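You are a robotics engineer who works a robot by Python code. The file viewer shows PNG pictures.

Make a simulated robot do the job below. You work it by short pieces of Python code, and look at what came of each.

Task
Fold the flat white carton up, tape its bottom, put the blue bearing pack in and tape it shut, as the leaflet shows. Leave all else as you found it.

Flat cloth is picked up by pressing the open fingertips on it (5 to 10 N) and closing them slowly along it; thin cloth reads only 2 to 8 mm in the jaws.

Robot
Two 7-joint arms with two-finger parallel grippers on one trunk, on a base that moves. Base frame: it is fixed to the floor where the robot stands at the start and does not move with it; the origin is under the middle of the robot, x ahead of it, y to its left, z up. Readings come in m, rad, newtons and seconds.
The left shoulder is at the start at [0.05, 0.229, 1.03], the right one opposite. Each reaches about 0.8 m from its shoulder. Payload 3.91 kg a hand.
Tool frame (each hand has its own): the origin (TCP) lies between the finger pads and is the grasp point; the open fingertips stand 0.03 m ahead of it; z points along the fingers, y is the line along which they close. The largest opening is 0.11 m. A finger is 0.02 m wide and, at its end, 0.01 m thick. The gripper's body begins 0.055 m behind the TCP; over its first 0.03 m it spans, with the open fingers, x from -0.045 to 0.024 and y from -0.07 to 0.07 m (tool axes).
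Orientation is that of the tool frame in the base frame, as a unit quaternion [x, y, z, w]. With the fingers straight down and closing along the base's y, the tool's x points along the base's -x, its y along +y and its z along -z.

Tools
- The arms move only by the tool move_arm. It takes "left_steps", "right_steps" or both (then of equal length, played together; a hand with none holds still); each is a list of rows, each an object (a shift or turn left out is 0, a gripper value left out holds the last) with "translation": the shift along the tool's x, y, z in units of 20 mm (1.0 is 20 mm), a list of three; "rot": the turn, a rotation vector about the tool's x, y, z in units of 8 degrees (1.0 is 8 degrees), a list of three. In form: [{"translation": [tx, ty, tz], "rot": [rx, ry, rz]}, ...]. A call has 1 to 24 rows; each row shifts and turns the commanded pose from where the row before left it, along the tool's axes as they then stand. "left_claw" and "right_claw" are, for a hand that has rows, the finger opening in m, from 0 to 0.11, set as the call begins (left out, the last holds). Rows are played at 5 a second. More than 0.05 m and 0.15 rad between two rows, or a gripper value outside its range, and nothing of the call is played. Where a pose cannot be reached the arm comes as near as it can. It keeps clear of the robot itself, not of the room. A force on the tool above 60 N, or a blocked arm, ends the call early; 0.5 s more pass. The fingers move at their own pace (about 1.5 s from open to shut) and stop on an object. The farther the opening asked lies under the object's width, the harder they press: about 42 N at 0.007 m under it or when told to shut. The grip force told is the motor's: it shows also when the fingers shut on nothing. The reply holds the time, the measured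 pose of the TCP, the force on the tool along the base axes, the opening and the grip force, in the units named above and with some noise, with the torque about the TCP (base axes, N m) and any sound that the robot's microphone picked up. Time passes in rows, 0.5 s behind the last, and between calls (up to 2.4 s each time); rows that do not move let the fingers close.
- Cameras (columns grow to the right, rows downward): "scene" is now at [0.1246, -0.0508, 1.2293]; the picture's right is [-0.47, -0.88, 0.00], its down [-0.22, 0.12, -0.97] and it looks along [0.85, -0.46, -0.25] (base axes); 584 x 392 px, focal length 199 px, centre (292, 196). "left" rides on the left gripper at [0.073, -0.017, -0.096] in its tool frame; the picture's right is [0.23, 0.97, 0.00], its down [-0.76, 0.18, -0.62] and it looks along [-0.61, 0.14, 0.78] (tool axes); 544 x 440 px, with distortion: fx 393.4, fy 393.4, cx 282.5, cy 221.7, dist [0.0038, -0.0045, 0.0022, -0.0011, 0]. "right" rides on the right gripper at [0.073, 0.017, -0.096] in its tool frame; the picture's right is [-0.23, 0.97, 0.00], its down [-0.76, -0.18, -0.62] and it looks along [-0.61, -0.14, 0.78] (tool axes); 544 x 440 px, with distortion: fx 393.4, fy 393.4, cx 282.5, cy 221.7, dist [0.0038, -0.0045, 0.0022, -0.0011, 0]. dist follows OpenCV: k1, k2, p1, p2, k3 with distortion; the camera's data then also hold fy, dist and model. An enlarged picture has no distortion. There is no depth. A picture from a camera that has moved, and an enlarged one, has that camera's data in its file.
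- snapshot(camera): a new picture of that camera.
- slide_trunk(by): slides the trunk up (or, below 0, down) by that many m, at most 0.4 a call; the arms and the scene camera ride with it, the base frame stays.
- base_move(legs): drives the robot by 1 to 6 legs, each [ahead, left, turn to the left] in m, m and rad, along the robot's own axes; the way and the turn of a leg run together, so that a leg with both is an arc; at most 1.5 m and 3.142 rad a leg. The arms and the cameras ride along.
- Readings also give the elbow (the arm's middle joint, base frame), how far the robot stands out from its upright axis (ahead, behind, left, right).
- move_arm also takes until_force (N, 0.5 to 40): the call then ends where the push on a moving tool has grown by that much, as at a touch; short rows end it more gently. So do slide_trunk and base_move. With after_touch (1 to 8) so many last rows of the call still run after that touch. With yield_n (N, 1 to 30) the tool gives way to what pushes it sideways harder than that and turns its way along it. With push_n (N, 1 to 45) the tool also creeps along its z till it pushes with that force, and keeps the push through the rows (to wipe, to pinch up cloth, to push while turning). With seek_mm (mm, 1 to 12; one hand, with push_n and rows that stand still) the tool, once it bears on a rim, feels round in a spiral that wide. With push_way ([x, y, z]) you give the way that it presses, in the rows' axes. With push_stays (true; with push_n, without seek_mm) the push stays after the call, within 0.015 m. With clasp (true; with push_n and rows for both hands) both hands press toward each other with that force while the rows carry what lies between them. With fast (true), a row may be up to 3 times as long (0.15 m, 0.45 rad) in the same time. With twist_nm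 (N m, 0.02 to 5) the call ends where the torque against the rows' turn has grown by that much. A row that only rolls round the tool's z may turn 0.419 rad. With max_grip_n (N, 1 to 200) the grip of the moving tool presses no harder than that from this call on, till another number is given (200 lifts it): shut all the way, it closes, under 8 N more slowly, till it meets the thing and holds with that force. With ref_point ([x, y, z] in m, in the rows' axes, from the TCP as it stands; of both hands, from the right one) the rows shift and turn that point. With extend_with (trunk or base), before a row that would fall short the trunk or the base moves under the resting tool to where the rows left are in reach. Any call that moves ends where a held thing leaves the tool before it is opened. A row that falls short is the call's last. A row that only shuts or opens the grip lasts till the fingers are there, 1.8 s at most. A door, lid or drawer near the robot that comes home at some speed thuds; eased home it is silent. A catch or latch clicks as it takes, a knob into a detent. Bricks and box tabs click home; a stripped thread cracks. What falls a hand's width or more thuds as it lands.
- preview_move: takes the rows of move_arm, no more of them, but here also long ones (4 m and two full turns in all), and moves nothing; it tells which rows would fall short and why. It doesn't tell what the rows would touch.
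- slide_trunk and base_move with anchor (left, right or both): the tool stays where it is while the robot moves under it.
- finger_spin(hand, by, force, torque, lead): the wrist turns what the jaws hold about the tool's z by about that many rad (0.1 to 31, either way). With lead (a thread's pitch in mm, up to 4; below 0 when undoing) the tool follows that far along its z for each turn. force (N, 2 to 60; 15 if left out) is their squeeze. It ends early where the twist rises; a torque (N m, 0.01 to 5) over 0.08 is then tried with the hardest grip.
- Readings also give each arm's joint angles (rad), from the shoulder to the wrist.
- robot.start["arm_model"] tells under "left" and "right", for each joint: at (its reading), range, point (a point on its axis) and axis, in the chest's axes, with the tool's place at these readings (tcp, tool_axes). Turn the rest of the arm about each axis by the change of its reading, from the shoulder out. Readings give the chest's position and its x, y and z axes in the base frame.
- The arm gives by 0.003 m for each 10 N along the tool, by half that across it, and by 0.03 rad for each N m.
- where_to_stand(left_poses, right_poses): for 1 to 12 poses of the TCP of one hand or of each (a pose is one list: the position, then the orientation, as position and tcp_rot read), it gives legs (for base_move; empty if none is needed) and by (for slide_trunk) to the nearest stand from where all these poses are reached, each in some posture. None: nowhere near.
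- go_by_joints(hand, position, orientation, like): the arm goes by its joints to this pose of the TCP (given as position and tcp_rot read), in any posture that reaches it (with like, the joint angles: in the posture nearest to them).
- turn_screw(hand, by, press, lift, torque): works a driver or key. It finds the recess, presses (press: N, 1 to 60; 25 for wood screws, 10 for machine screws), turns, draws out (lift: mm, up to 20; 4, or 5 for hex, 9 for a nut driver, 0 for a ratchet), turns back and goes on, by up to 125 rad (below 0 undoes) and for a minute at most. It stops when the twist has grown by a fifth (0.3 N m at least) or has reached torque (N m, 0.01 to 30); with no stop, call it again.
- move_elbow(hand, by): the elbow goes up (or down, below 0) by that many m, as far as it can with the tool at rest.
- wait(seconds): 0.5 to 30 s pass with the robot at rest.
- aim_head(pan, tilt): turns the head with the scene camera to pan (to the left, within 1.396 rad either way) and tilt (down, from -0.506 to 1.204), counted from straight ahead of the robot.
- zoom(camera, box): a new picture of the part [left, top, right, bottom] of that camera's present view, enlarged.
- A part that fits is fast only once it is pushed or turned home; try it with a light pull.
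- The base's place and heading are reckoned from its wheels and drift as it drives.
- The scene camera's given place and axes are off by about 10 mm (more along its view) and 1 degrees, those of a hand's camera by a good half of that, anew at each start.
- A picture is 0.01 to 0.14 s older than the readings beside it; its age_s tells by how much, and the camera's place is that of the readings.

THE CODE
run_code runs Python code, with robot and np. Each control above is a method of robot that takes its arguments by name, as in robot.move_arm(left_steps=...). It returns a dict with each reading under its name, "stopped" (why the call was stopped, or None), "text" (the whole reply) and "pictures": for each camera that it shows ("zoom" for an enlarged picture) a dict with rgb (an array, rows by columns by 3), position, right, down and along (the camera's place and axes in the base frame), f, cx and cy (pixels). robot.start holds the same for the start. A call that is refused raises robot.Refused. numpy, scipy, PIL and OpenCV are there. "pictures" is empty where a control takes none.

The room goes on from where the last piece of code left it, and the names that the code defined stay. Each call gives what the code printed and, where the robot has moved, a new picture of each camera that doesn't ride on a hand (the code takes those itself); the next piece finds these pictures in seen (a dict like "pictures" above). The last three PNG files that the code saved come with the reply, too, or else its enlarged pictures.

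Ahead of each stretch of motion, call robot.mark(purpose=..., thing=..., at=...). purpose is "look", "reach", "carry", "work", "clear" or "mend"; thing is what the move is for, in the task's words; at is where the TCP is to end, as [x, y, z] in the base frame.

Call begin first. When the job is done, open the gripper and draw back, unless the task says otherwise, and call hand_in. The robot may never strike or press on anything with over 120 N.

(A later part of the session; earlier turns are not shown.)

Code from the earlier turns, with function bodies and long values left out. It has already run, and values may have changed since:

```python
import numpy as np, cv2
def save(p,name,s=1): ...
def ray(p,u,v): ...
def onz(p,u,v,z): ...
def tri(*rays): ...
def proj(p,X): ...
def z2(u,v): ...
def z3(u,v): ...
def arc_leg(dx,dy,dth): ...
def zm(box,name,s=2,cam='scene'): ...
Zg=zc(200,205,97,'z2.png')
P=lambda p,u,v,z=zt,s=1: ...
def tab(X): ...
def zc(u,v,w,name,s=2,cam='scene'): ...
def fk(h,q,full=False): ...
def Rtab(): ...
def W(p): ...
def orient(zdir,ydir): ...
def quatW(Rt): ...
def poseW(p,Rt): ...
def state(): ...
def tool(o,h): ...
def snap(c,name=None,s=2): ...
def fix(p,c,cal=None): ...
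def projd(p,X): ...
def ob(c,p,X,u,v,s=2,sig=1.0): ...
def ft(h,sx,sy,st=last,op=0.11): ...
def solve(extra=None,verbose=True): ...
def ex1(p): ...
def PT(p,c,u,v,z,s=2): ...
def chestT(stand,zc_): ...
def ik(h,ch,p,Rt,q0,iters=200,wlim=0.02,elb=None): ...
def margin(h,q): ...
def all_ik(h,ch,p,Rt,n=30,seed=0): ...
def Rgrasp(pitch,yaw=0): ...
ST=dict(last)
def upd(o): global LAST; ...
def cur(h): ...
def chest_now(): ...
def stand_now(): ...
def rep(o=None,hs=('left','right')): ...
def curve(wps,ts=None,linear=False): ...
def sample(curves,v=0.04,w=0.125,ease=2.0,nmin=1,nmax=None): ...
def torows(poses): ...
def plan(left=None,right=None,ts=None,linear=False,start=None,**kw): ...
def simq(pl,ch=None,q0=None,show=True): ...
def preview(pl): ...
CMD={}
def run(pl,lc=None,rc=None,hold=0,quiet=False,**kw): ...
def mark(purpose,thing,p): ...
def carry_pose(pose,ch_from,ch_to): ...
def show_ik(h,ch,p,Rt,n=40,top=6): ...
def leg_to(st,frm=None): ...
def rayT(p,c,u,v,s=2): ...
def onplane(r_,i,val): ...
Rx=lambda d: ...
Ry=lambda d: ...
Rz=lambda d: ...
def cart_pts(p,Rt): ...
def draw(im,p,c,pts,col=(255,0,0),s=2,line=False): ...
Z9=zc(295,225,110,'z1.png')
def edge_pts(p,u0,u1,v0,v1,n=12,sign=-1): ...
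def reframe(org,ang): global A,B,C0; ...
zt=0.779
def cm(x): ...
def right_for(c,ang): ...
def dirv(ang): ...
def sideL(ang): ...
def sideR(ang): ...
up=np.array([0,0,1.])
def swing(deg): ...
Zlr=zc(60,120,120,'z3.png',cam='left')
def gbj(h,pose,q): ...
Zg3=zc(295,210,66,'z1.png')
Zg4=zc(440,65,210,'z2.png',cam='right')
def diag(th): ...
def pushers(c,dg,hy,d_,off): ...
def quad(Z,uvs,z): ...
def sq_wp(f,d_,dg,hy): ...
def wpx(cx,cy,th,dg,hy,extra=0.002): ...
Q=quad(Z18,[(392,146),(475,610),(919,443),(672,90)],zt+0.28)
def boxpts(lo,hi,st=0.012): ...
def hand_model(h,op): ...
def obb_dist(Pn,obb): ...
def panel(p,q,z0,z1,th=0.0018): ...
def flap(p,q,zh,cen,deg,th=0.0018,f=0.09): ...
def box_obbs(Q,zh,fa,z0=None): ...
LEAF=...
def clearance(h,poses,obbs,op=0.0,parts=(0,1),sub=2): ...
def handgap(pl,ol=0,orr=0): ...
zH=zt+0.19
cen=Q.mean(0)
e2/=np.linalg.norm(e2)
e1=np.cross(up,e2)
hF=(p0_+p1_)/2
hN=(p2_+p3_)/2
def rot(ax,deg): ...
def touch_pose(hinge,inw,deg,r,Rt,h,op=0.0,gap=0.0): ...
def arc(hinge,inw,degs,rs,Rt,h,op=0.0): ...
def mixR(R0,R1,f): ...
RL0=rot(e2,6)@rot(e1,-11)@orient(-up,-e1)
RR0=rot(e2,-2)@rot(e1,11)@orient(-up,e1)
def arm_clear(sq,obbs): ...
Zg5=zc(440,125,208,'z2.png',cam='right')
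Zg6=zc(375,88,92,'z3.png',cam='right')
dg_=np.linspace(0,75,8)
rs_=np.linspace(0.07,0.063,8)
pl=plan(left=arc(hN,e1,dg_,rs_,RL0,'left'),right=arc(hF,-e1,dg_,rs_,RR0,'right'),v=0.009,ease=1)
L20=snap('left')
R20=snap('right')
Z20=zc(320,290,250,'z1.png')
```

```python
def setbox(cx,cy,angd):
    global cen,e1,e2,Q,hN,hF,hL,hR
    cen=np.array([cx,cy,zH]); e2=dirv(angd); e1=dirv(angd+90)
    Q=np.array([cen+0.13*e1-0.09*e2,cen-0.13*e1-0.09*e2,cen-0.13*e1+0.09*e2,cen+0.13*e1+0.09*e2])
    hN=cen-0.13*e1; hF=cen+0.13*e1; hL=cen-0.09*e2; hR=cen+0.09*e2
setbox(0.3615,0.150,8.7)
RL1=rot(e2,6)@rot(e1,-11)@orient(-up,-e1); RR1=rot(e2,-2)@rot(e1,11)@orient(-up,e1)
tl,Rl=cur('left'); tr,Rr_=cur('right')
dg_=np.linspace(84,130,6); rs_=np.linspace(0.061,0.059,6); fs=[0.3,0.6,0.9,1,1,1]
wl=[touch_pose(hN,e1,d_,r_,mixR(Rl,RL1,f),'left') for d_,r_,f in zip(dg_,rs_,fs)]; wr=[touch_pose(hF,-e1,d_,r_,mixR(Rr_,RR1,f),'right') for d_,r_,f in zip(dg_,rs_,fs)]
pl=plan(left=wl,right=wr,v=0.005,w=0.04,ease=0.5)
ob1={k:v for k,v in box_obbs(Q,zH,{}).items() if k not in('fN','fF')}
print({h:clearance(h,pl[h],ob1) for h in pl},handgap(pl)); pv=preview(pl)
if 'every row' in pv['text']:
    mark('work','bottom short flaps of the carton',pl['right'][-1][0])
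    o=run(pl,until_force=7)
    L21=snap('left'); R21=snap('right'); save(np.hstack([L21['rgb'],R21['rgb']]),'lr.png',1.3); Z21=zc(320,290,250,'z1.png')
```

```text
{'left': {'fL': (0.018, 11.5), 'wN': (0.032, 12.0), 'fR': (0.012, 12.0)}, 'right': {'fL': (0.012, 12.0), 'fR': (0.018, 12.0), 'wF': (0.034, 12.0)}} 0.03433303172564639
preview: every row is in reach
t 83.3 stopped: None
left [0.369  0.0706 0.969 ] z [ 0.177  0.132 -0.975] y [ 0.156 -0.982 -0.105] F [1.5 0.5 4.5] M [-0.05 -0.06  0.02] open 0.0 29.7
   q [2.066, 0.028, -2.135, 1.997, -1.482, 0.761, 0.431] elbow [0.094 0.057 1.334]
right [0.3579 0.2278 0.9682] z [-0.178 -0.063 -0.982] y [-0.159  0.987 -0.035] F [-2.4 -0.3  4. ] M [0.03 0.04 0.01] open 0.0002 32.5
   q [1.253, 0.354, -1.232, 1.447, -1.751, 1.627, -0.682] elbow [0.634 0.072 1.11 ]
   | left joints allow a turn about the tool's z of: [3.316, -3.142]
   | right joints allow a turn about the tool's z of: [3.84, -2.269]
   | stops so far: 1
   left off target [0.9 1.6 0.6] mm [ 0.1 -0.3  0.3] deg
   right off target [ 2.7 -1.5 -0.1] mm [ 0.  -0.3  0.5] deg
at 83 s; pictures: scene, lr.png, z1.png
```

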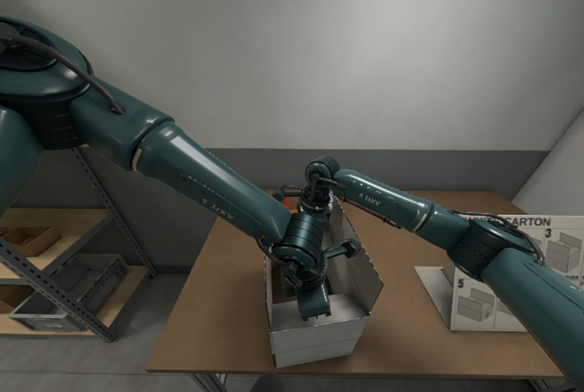

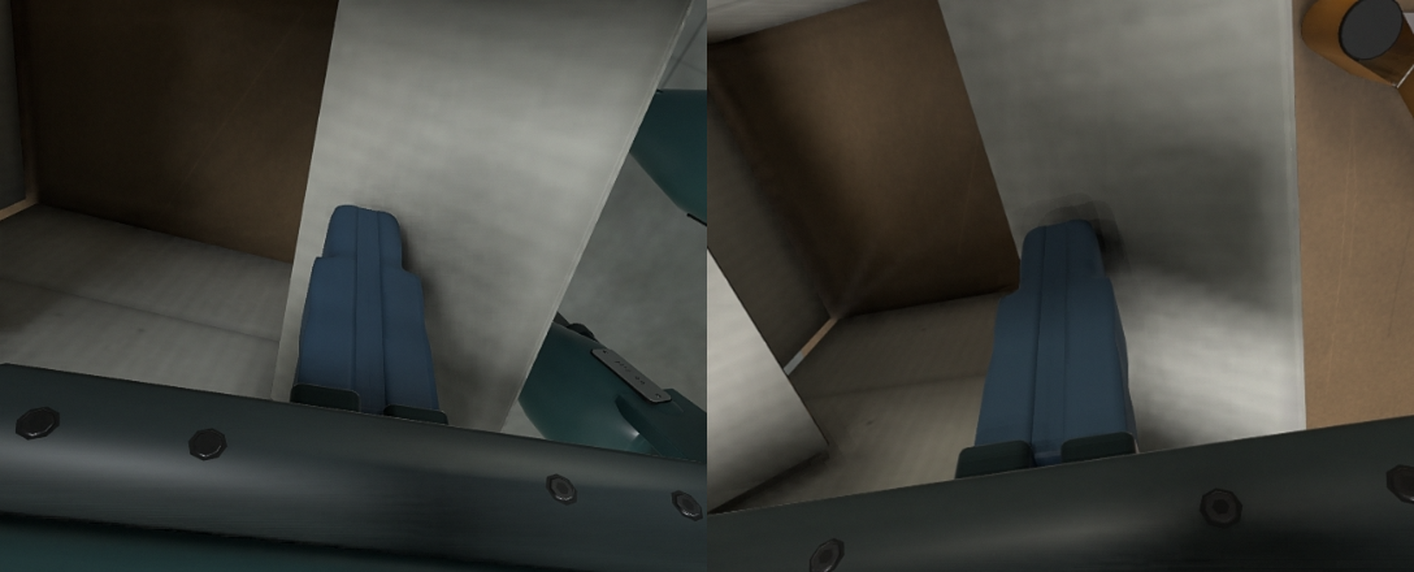

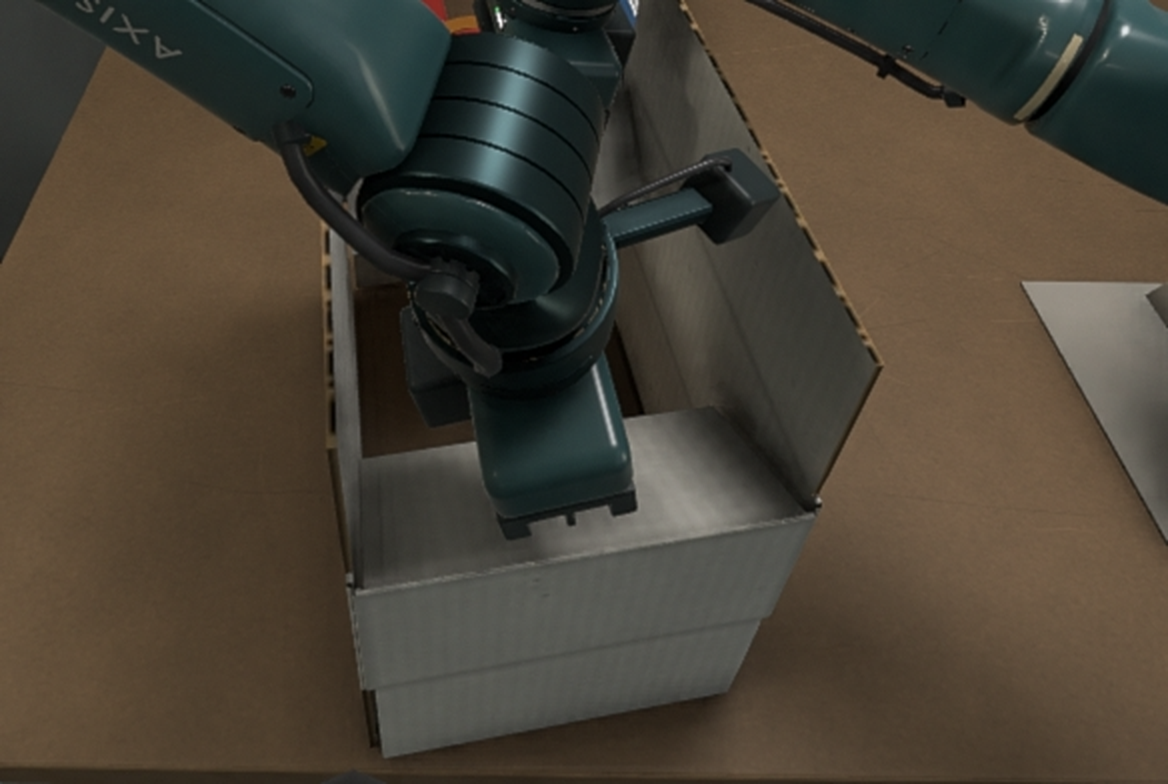

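```python
wl=[touch_pose(hN,e1,d_,0.061,RL1,'left') for d_ in(110,88,66)]; wr=[touch_pose(hF,-e1,d_,0.061,RR1,'right') for d_ in(110,88,66)]
pl=plan(left=wl,right=wr,v=0.012,ease=1)
mark('clear','bottom short flaps of the carton',pl['right'][-1][0])
o=run(pl,hold=2)
L22=snap('left','l.png'); R22=snap('right','r.png'); Z22=zc(320,290,250,'z1.png')
```

```text
t 85.2 stopped: None
left [0.3684 0.0668 1.0271] z [ 0.169  0.13  -0.977] y [ 0.148 -0.983 -0.105] F [-0.5 -0.5  0. ] M [-0.01  0.   -0.03] open 0.0 29.2
   q [2.168, 0.099, -2.023, 2.011, -1.302, 0.871, 0.307] elbow [0.074 0.042 1.365]
right [0.3553 0.2286 1.0296] z [-0.18  -0.064 -0.982] y [-0.149  0.988 -0.037] F [-0.2  0.2  0.7] M [ 0.02  0.01 -0.02] open 0.0002 32.1
   q [1.353, 0.339, -1.183, 1.449, -1.676, 1.723, -0.639] elbow [0.63  0.082 1.141]
   | left_mean force: [-0.34, -0.04, 0.35]
   | right_mean force: [0.42, -0.46, 0.42]
   | left joints allow a turn about the tool's z of: [3.316, -3.491]
   | right joints allow a turn about the tool's z of: [3.665, -2.269]
   | stops so far: 1
   left off target [ 0.4 -3.1 -2.3] mm [-0.   0.3 -0.1] deg
   right off target [ 0.   0.3 -0.5] mm [-0.1 -0.2 -0.1] deg
at 85 s; pictures: scene, l.png, r.png, z1.png
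```

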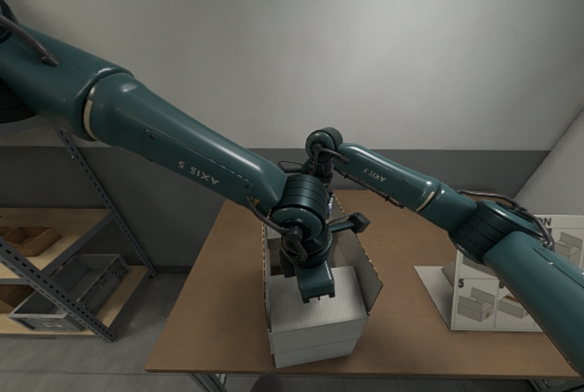

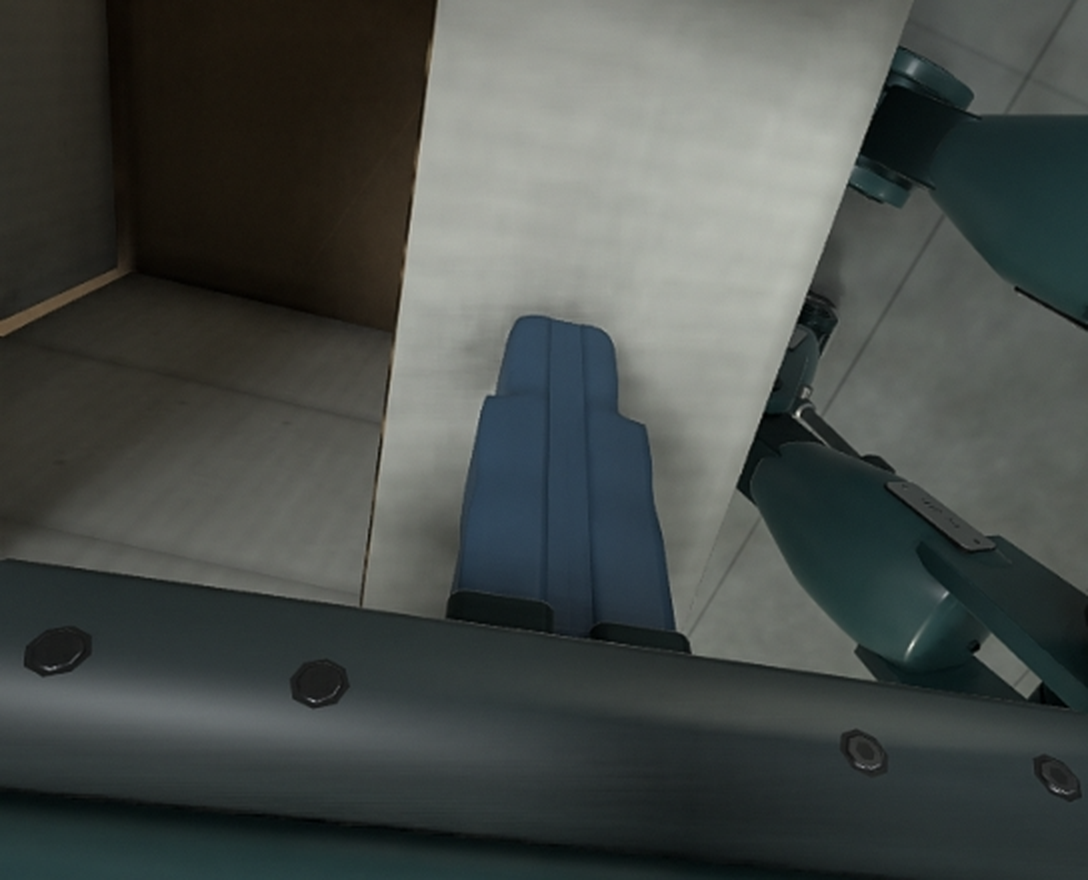

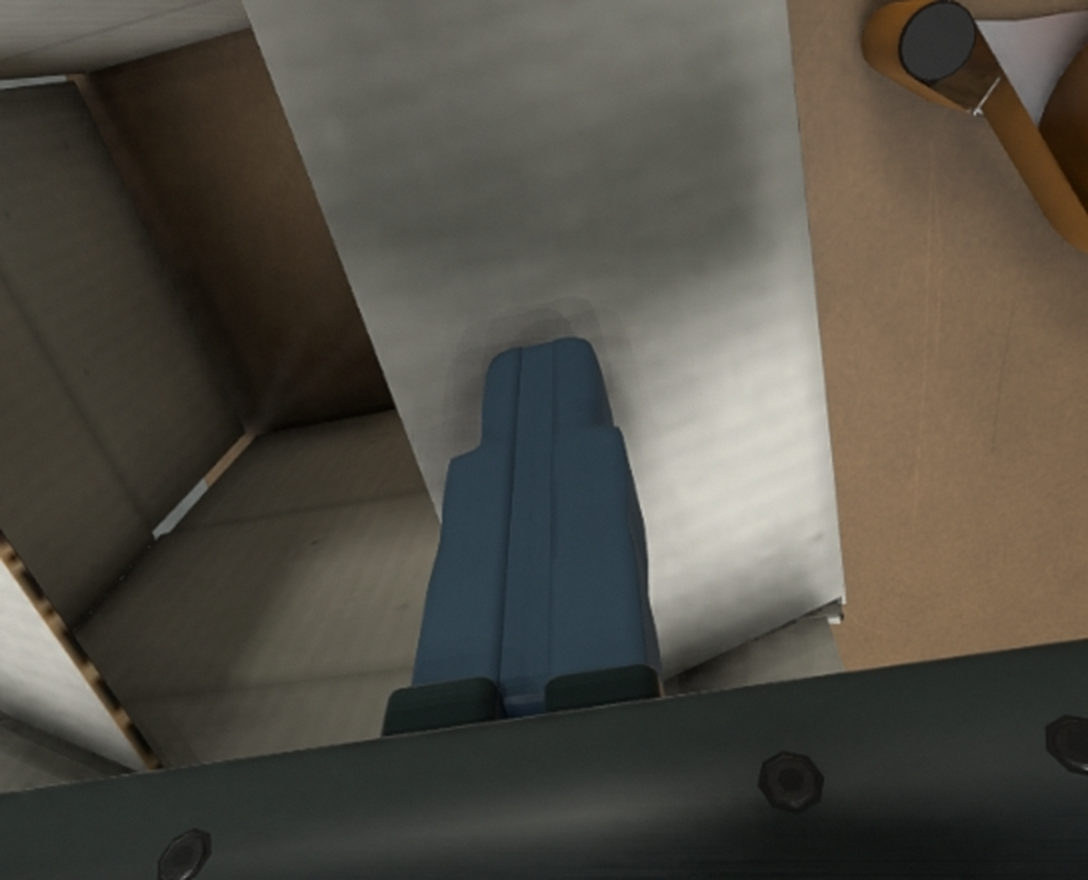

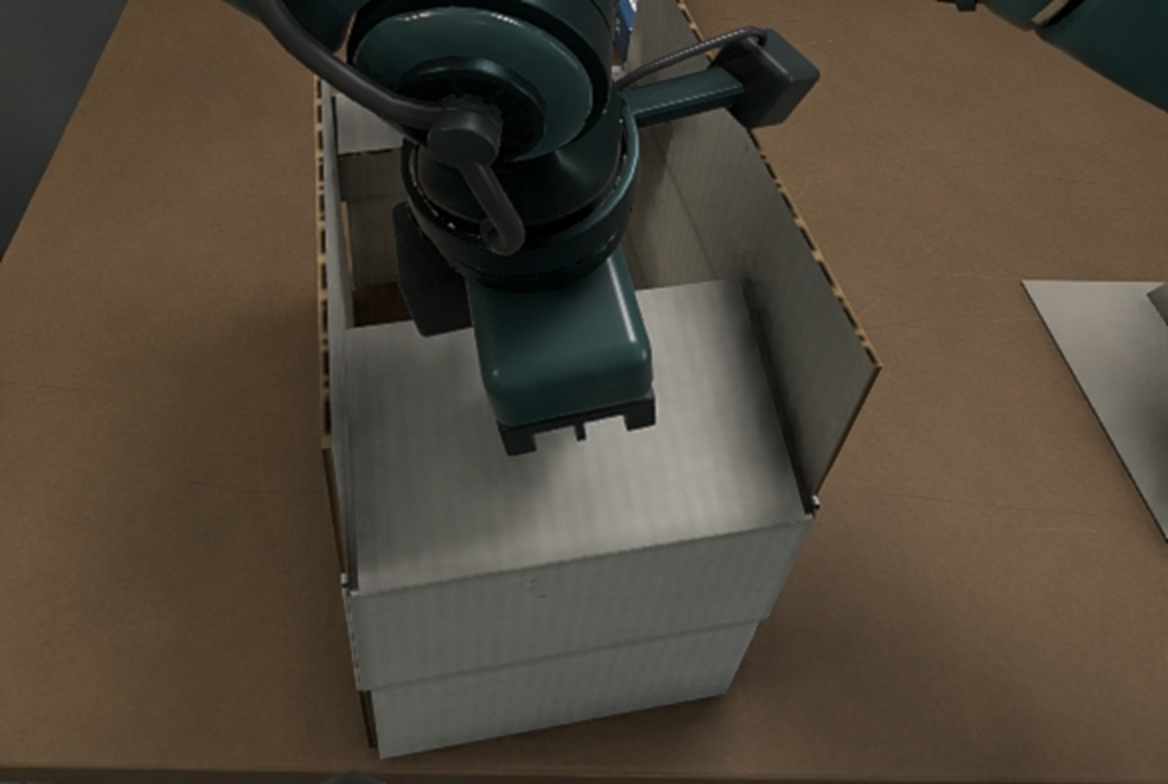

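```python
print('corners',PT(Z22,'scene',349,593,zH),PT(Z22,'scene',817,515,zH),PT(R22,'right',838,612,zH))
setbox(0.360,0.150,8.7)
zHL=zH+0.004
def bx(s,y,z): return cen+s*e1+y*e2+np.array([0,0,z])
def tip2tcp(p,Rt): return (np.array(p)-0.03*Rt[:,2],Rt)
def leanL(l_): return rot(e1,-l_)@orient(-up,-e1)
def leanR(l_): return rot(e1,l_)@orient(-up,e1)
tl,Rl=cur('left'); tr,Rr_=cur('right')
hLl=cen-0.09*e2+[0,0,0.004]; hRl=cen+0.09*e2+[0,0,0.004]
sL=touch_pose(hLl-0.02*e1,e2,0,0.074,leanL(62),'left',gap=0.008)
plA=plan(left=[tip2tcp(bx(-0.085,-0.01,0.085),leanL(16)),tip2tcp(bx(-0.07,-0.07,0.125),leanL(35)),tip2tcp(bx(-0.04,-0.118,0.108),leanL(52)),sL],
         right=[tip2tcp(bx(0.085,0.003,0.075),leanR(10)),tip2tcp(bx(0.07,0.012,0.09),leanR(8)),tip2tcp(bx(0.03,0.02,0.09),leanR(6)),tip2tcp(bx(0,0.024,0.082),leanR(5))],v=0.022,w=0.09)
ob0={**box_obbs(Q,zHL,{'N':55,'F':55}),**LEAF}
sq=simq(plA); preview(plA); print(clearance('left',plA['left'],ob0),clearance('right',plA['right'][3:],ob0,op=0.11),handgap({h:plA[h][5:] for h in plA},0,0.11),handgap(plA,0,0.0))
hold=tip2tcp(bx(0,0.024,-0.002),leanR(5))
dg_=np.linspace(0,90,10); rs_=np.linspace(0.074,0.056,10)
plB=plan(left=arc(hLl-0.02*e1,e2,dg_,rs_,leanL(62),'left'),right=[hold],start={'left':sL,'right':hold},v=0.01)
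simq(plB,q0={h:sq[h][-1][0] for h in sq}); print(handgap(plB,0,0.11))
print(clearance('left',plB['left'],lambda f:box_obbs(Q,zHL,{'N':90,'F':90,'L':max(0,f*95-5)}),parts=(1,)),clearance('right',plB['right'],lambda f:box_obbs(Q,zHL,{'N':95,'F':95,'L':f*90}),op=0.11))
```

```text
corners [0.2897 0.0062 0.969 ] [0.4695 0.0346 0.969 ] [0.433  0.2925 0.969 ]
left 15 rows; max err 0.0 min margin 0.21 q end [ 1.26  1.13 -1.38  2.21 -1.14  0.61 -0.68] elbow [-0.183 -0.081  1.152]
right 15 rows; max err 0.0 min margin 0.35 q end [ 1.88  0.53 -1.69  1.82 -1.27  1.46 -0.44] elbow [0.685 0.053 1.275]
preview: every row is in reach
{'fL': (0.008, 15.0), 'fN': (-0.002, 0.0)} {'fN': (0.024, 12.0), 'fF': (0.024, 12.0)} 0.04574309962059447 0.05440407533328888
left 13 rows; max err 0.0 min margin 0.3 q end [ 1.08  0.87 -1.38  2.1  -1.54  0.53 -0.45] elbow [-0.135 -0.031  1.096]
right 13 rows; max err 0.0 min margin 0.63 q end [ 1.67  0.53 -1.71  1.85 -1.48  1.38 -0.41] elbow [0.687 0.063 1.218]
0.017756436448230883
{} {'fL': (0.014, 13.0), 'fN': (-0.002, 0.0), 'fR': (0.011, 0.0), 'fF': (-0.002, 0.0)}
at 85 s; pictures: scene
```

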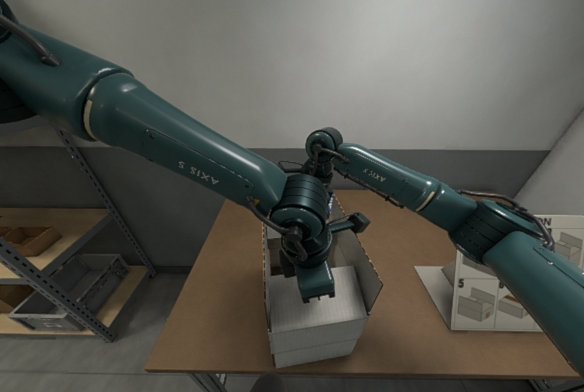

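```python
mark('reach','bottom long flap of the carton',sL[0])
o=run(plA,rc=0.11)
R23=snap('right','r.png'); Z23=zc(315,270,260,'z1.png'); L23=snap('left','l.png',1.3)
```

```text
t 88.5 stopped: None
left [0.2339 0.1119 1.0601] z [ 0.87   0.135 -0.474] y [ 0.154 -0.988  0.   ] F [-0.1 -0.6  0.5] M [-0.    0.02 -0.02] open 0.0 29.5
   q [1.632, 1.124, -1.806, 2.206, -0.927, 0.464, -0.841] elbow [-0.184 -0.07   1.201]
right [0.3858 0.156  1.0799] z [-0.094 -0.012 -0.995] y [-0.148  0.989  0.002] F [-0.1  0.1 -0.1] M [ 0.01  0.02 -0.01] open 0.1101 0.1
   q [1.546, 0.513, -1.311, 1.817, -1.494, 1.73, -0.394] elbow [0.68  0.066 1.194]
   | left joints allow a turn about the tool's z of: [2.269, -4.887]
   | right joints allow a turn about the tool's z of: [3.316, -2.618]
   | stops so far: 1
   left off target [ 0.6  1.5 -1. ] mm [-0.1  0.3  0.2] deg
   right off target [-0.5  1.9 -1. ] mm [ 0.   0.5 -0.2] deg
at 89 s; pictures: scene, r.png, z1.png, l.png
```

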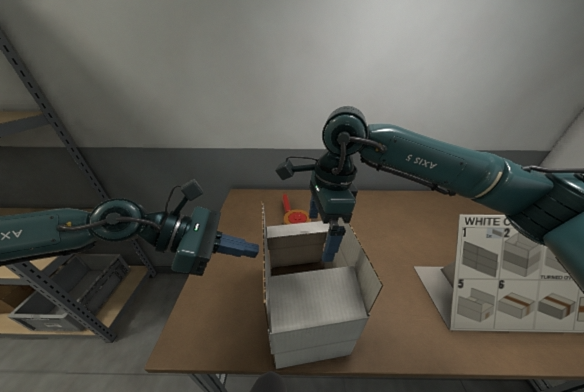

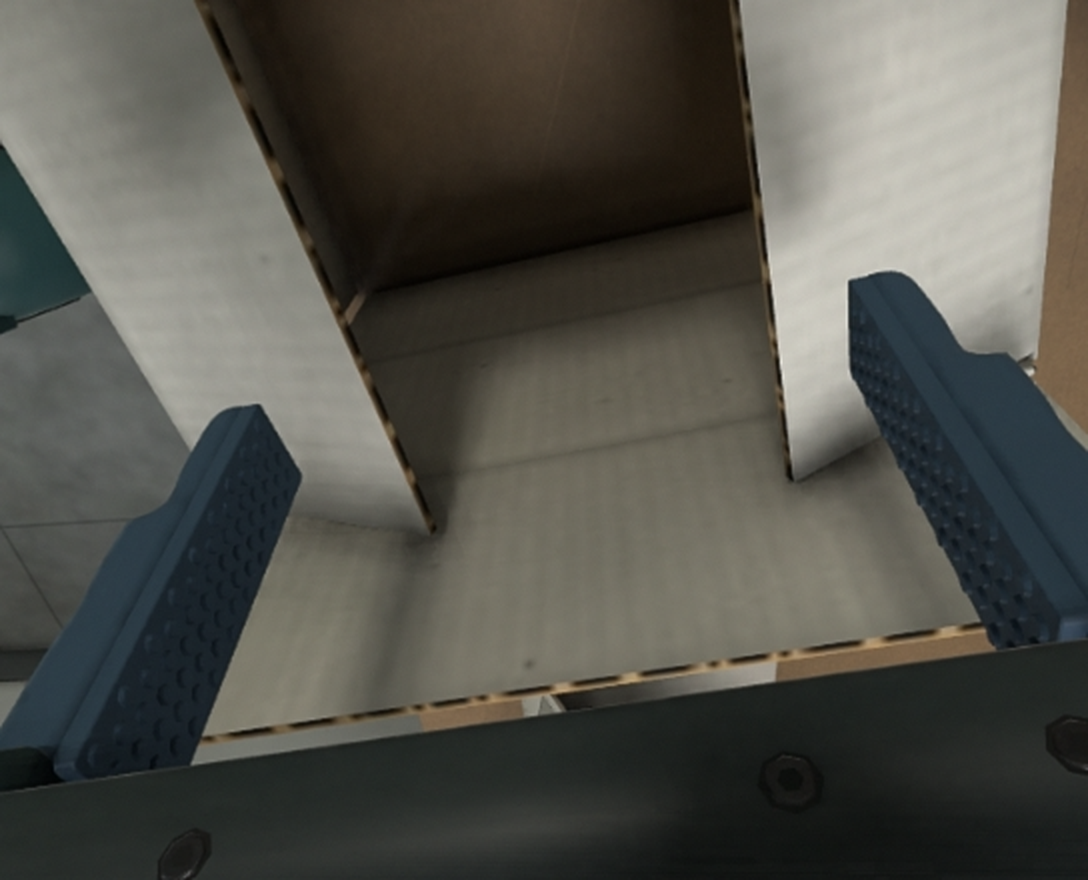

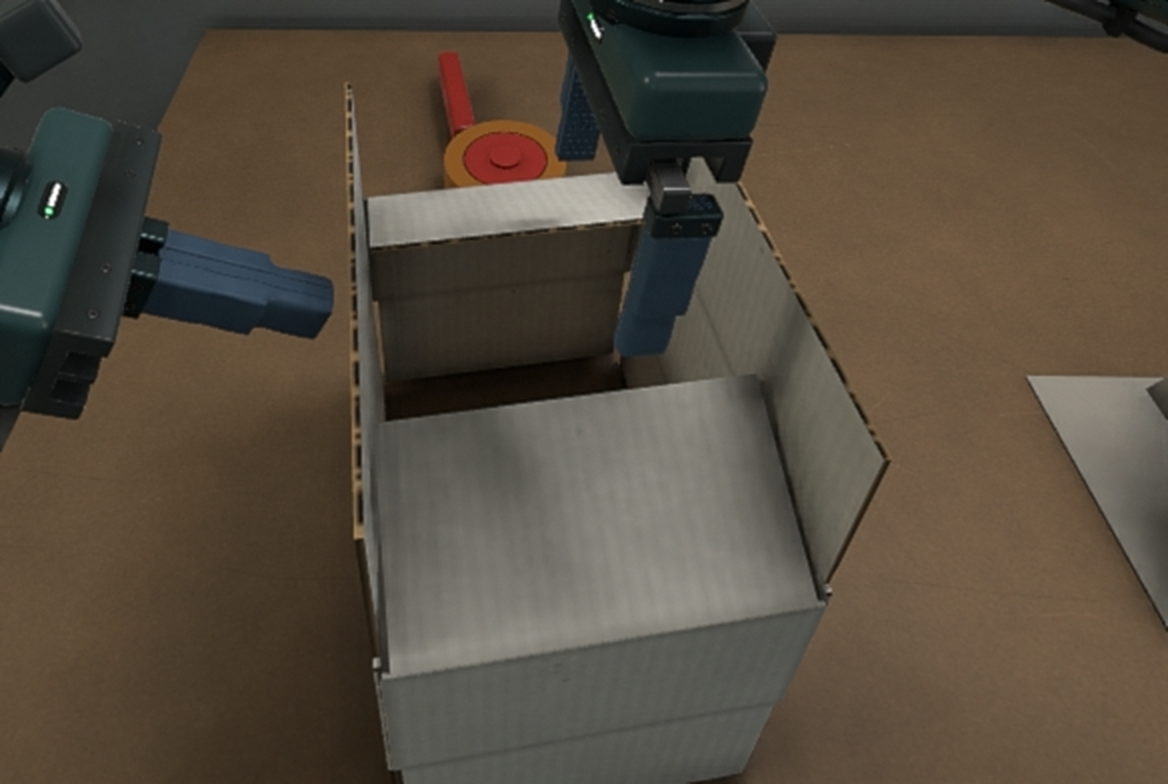

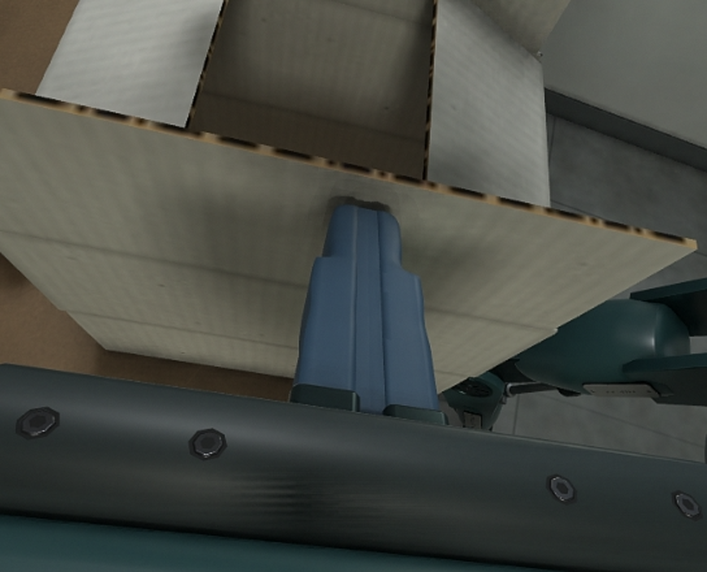

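```python
x_,e_=tri(rayT(Z23,'scene',757,375),rayT(R23,'right',429,533)); print('near flap corner s,y,z',(x_-cen)@e1,(x_-cen)@e2,x_[2]-zH,e_)
for n,uv in dict(Ln=(358,538),Lf=(348,84),Rn=(888,461)).items(): x_=PT(Z23,'scene',*uv,1.061); print(n,(x_-cen)@e1,(x_-cen)@e2)
hold=tip2tcp(bx(0,0.024,-0.006),leanR(5))
pa=plan(left=[touch_pose(hLl-0.02*e1,e2,0,0.074,leanL(62),'left',gap=0.002)],right=[hold],v=0.018,ease=1)
dg_=np.linspace(5,85,9); rs_=np.linspace(0.074,0.057,9)
pb=plan(left=arc(hLl-0.02*e1,e2,dg_,rs_,leanL(62),'left'),right=[hold],start={h:pa[h][-1] for h in pa},v=0.009,ease=1)
pl={h:pa[h]+pb[h][1:] for h in pa}; pv=preview(pl); print(len(pl['left']))
if 'every row' in pv['text']:
    mark('work','bottom long flap of the carton',pl['left'][-1][0])
    o=run(pl,hold=2)
    R24=snap('right','r.png',1.5); Z24=zc(315,270,260,'z1.png'); L24=snap('left','l.png',1.5)
```

```text
near flap corner s,y,z -0.0505787154257085 0.08465783543861694 0.0392451418442461 [0.0009486878691488121, 0.0009486878691488086]
Ln -0.12568274289522996 -0.09290189454861086
Lf 0.12663619417513525 -0.09032462500755353
Rn -0.12506585481900986 0.0932091494879886
preview: every row is in reach
19
t 92.7 stopped: None
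left [0.3029 0.1207 1.0069] z [ 0.878  0.136 -0.458] y [ 0.152 -0.988 -0.003] F [-1.   0.8  6. ] M [-0.02 -0.11  0.01] open 0.0 29.2
   q [1.614, 0.836, -1.974, 2.115, -1.101, 0.187, -0.695] elbow [-0.131 -0.003  1.195]
right [0.3869 0.1521 0.9945] z [-0.083 -0.014 -0.996] y [-0.149  0.989 -0.001] F [-0.1  0.4  2.5] M [ 0.02 -0.01 -0.03] open 0.11 0.1
   q [1.408, 0.536, -1.407, 1.857, -1.649, 1.609, -0.4] elbow [0.687 0.06  1.151]
   | left_mean force: [-0.92, 1.44, 6.44]
   | right_mean force: [0.6, -0.21, 3.04]
   | left joints allow a turn about the tool's z of: [2.443, -5.934]
   | right joints allow a turn about the tool's z of: [3.316, -2.443]
   | stops so far: 1
   left off target [-0.3 -0.3  4.5] mm [ 0.3 -0.7  0. ] deg
   right off target [ 0.6 -1.9  1.6] mm [-0.  -0.2 -0.1] deg
at 93 s; pictures: scene, r.png, z1.png, l.png
```

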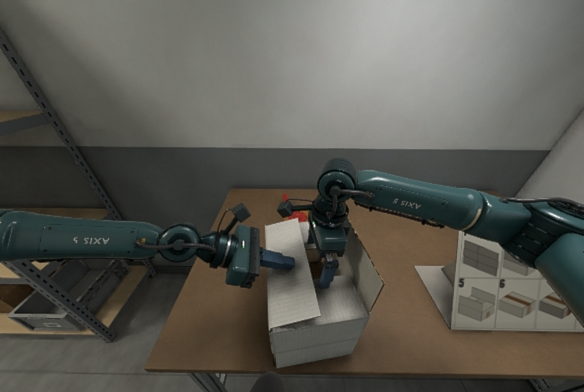

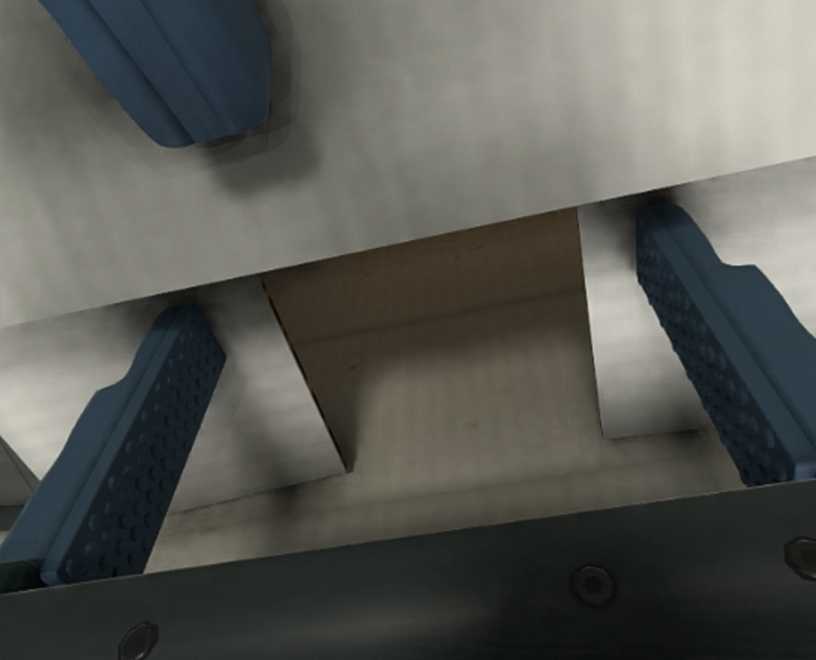

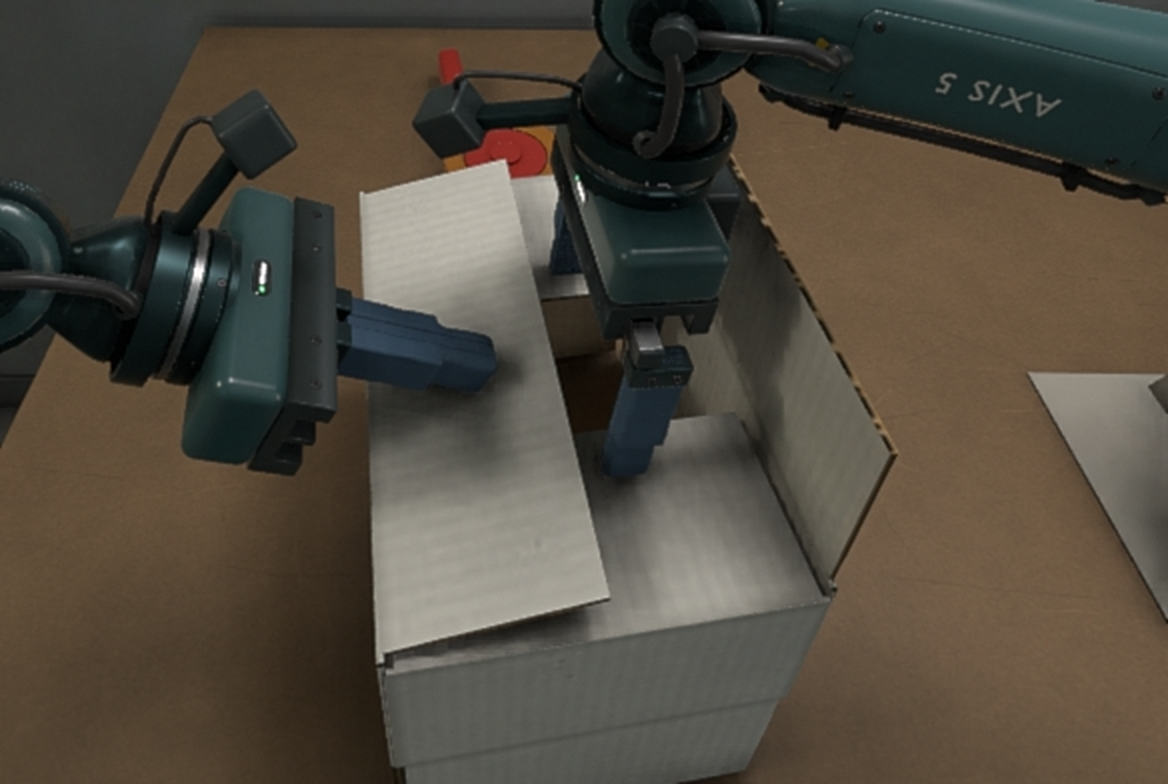

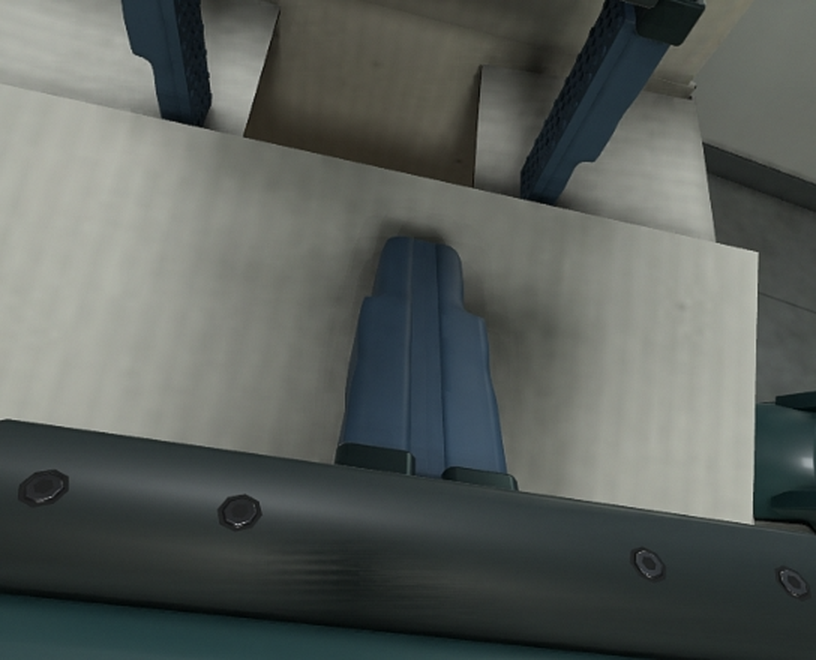

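```python
x_,e_=tri(rayT(Z24,'scene',608,599),rayT(L24,'left',758,252,1.5)); print('left flap corner s,y,z',(x_-cen)@e1,(x_-cen)@e2,x_[2]-zH,e_)
gro=tri(rayT(Z9,'scene',487,538),rayT(Zlr,'left',377,222),rayT(Zg6,'right',437,312),rayT(Zg4,'right',140,379)); print('roller top',gro)
ghub=tri(rayT(Zg3,'scene',628,519),rayT(Zg4,'right',673,220),rayT(Zg5,'right',791,554)); print('hub',ghub)
gbl=tri(rayT(Z9,'scene',559,504),rayT(Zlr,'left',287,110),rayT(Zg6,'right',579,696),rayT(Zg4,'right',265,378)); print('blade tip',gbl)
gb2=tri(rayT(Z9,'scene',528,490),rayT(Zlr,'left',167,141),rayT(Zg6,'right',704,551),rayT(Zg4,'right',258,360)); print('blade root',gb2)
def circ(Pn):
    Pn=np.array(Pn)[:,:2]; s_=np.linalg.lstsq(np.c_[2*Pn,np.ones(len(Pn))],(Pn**2).sum(1),rcond=None)[0]; return s_[:2],np.sqrt(s_[2]+s_[:2]@s_[:2])
zr=gro[0][2]
print('roller',circ([PT(Zg6,'right',*uv,zr-0.001) for uv in((253,330),(430,503),(612,300),(440,126),(300,445),(560,445),(300,200),(560,175))]))
print('roll',circ([PT(Zg5,'right',*uv,zr-0.003) for uv in((444,590),(720,845),(870,208),(545,400),(540,795),(900,808),(1030,715),(700,252))]))
print('roll scene',circ([PT(Zg3,'scene',*uv,zr-0.003) for uv in((388,535),(868,540),(630,380),(628,698),(460,425),(790,425))]))
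for z in(0.820,0.826,0.832):
    print(z,'handle top corners',[PT(Zg3,'scene',*uv,z)[:2] for uv in((368,116),(440,111),(432,412),(506,400))],'| side view',[PT(Zg4,'right',*uv,z)[:2] for uv in((975,13),(1038,14))])
print('handle end right-top',tri(rayT(Zg3,'scene',438,112),rayT(Zg4,'right',1036,14),rayT(Zg,'scene',462,143)) )
print('handle end right-top (this stand)',tri(rayT(Zg3,'scene',438,112),rayT(Zg4,'right',1036,14)))
xx=tri(rayT(Zg3,'scene',438,112),rayT(Zg4,'right',1036,14))[0]; print('handle end bottom',onplane(rayT(Zg4,'right',1026,136),0,xx[0]+0.002))
print('plate',[PT(Zg5,'right',*uv,zt+0.002)[:2] for uv in((221,139),(378,174),(625,187),(1087,211),(335,395))], 'roller bottom',onplane(rayT(Zlr,'left',470,764),0,gro[0][0]-0.0105))
```

```text
left flap corner s,y,z -0.12672358530077535 -0.002061964211172596 0.021027697867136763 [0.001393169981878485, 0.0013931699818785308]
roller top (array([0.3037, 0.3434, 0.8376]), [0.0009836659586573827, 0.0012154305552493127, 0.0012320623927932568, 0.002167770909472571])
hub (array([0.3455, 0.4542, 0.8409]), [0.0013363038992009126, 0.0018538794273440825, 0.0012340272759556105])
blade tip (array([0.3273, 0.3589, 0.8366]), [0.001043899994450244, 0.0013647295740322897, 0.0014673720714741695, 0.0021976977140690064])
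blade root (array([0.3167, 0.3654, 0.8364]), [0.001187867432230664, 0.0013750673258494633, 0.0012205078516828128, 0.002169075415811342])
roller (array([0.3053, 0.3442]), np.float64(0.012090467773307504))
roll (array([0.3473, 0.4581]), np.float64(0.05306862116084721))
roll scene (array([0.347 , 0.4581]), np.float64(0.05352471757261235))
0.82 handle top corners [array([0.2801, 0.6423]), array([0.2994, 0.645 ]), array([0.3011, 0.5171]), array([0.3188, 0.5219])] | side view [array([0.2605, 0.6516]), array([0.278 , 0.6532])]
0.826 handle top corners [array([0.2806, 0.6336]), array([0.2997, 0.6362]), array([0.3014, 0.5098]), array([0.3189, 0.5145])] | side view [array([0.2746, 0.6329]), array([0.2915, 0.6344])]
0.832 handle top corners [array([0.2811, 0.6249]), array([0.3   , 0.6275]), array([0.3017, 0.5024]), array([0.319 , 0.5071])] | side view [array([0.2887, 0.6141]), array([0.3051, 0.6156])]
handle end right-top (array([0.2992, 0.6247, 0.8298]), [0.0031608823862907002, 0.0010979656062757792, 0.0024140824171438127])
handle end right-top (this stand) (array([0.2987, 0.6259, 0.8305]), [0.002005629590468178, 0.0020056295904679676])
handle end bottom [0.3007 0.6238 0.8001]
plate [array([0.3013, 0.361 ]), array([0.3036, 0.3895]), array([0.3002, 0.4324]), array([0.2941, 0.5111]), array([0.3424, 0.392 ])] roller bottom [0.2932 0.3397 0.7856]
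at 93 s; pictures: none, as the robot has not moved
```

```python
cl_=CMD['left']; 
sR=touch_pose(hRl+0.055*e1,-e2,0,0.074,leanR(58),'right',gap=0.008)
plA=plan(left=[(cl_[0]+[0,0,-0.013]+0.0005*e2,cl_[1])]*4,right=[tip2tcp(bx(0.004,0.026,0.05),leanR(6)),tip2tcp(bx(0.022,0.055,0.122),leanR(20)),tip2tcp(bx(0.045,0.116,0.115),leanR(45)),sR],start={'left':cl_},ts=[0,0.8,1.8,2.8,3.5],v=0.022,w=0.09)
ob0={**box_obbs(Q,zHL,{'N':92,'F':92,'L':88}),**LEAF}
sq=simq(plA); pv=preview(plA); cl=clearance('right',plA['right'][1:],ob0,op=0.11); print(cl,handgap(plA,0,0.11),arm_clear(sq,ob0))
if 'every row' in pv['text'] and min(v[0] for v in cl.values())>0.002:
    mark('reach','bottom long flap of the carton',sR[0])
    o=run(plA,rc=0.0,hold=2)
    R25=snap('right','r.png',1.5); Z25=zc(315,270,260,'z1.png'); L25=snap('left','l.png',1.5)
```

```text
left 16 rows; max err 0.0 min margin 0.4 q end [ 1.15  0.87 -1.49  2.1  -1.51  0.46 -0.47] elbow [-0.136 -0.026  1.107]
right 16 rows; max err 0.0 min margin 0.44 q end [ 1.34  0.93 -1.33  1.5  -0.75  1.25 -1.3 ] elbow [ 0.784 -0.015  1.152]
preview: every row is in reach
{'fL': (0.015, 0.5), 'fN': (-0.002, 0.0), 'fR': (0.008, 15.0), 'fF': (-0.002, 0.0)} 0.017187616902140643 {}
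at 93 s; pictures: scene
```

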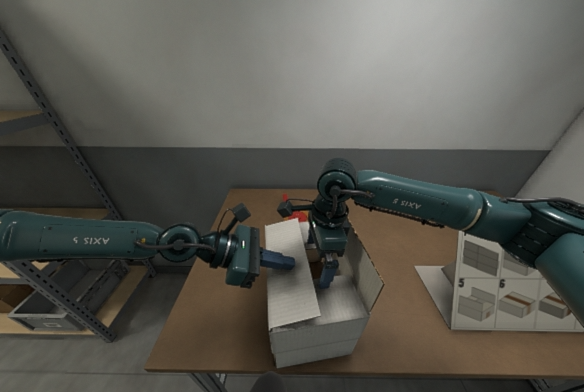

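```python
mark('reach','bottom long flap of the carton',sR[0])
o=run(plA,rc=0.0,hold=2)
R25=snap('right','r.png',1.5); Z25=zc(315,270,260,'z1.png'); L25=snap('left','l.png',1.5)
```

```text
t 96.4 stopped: None
left [0.3034 0.1205 0.9954] z [ 0.88   0.138 -0.454] y [ 0.152 -0.988 -0.005] F [ 0.5  0.2 10.1] M [ 0.03 -0.27  0.02] open 0.0 29.0
   q [1.557, 0.829, -1.962, 2.096, -1.108, 0.173, -0.733] elbow [-0.128 -0.001  1.184]
right [0.4804 0.2254 1.0624] z [-0.837 -0.131 -0.531] y [-0.155  0.988  0.001] F [-0.6  0.2  0.3] M [0.04 0.01 0.  ] open 0.0 31.2
   q [1.079, 0.846, -0.93, 1.487, -0.977, 1.398, -1.194] elbow [ 0.767 -0.015  1.102]
   | left_mean force: [-0.43, 0.31, 9.87]
   | right_mean force: [-0.07, 0.02, 0.14]
   | left joints allow a turn about the tool's z of: [2.443, -5.934]
   | right joints allow a turn about the tool's z of: [4.887, -1.92]
   | stops so far: 1
   left off target [-0.2 -0.7  6. ] mm [ 0.4 -0.9  0.1] deg
   right off target [-0.5  1.2 -0.5] mm [ 0.1 -0.1  0.2] deg
at 96 s; pictures: scene, r.png, z1.png, l.png
```

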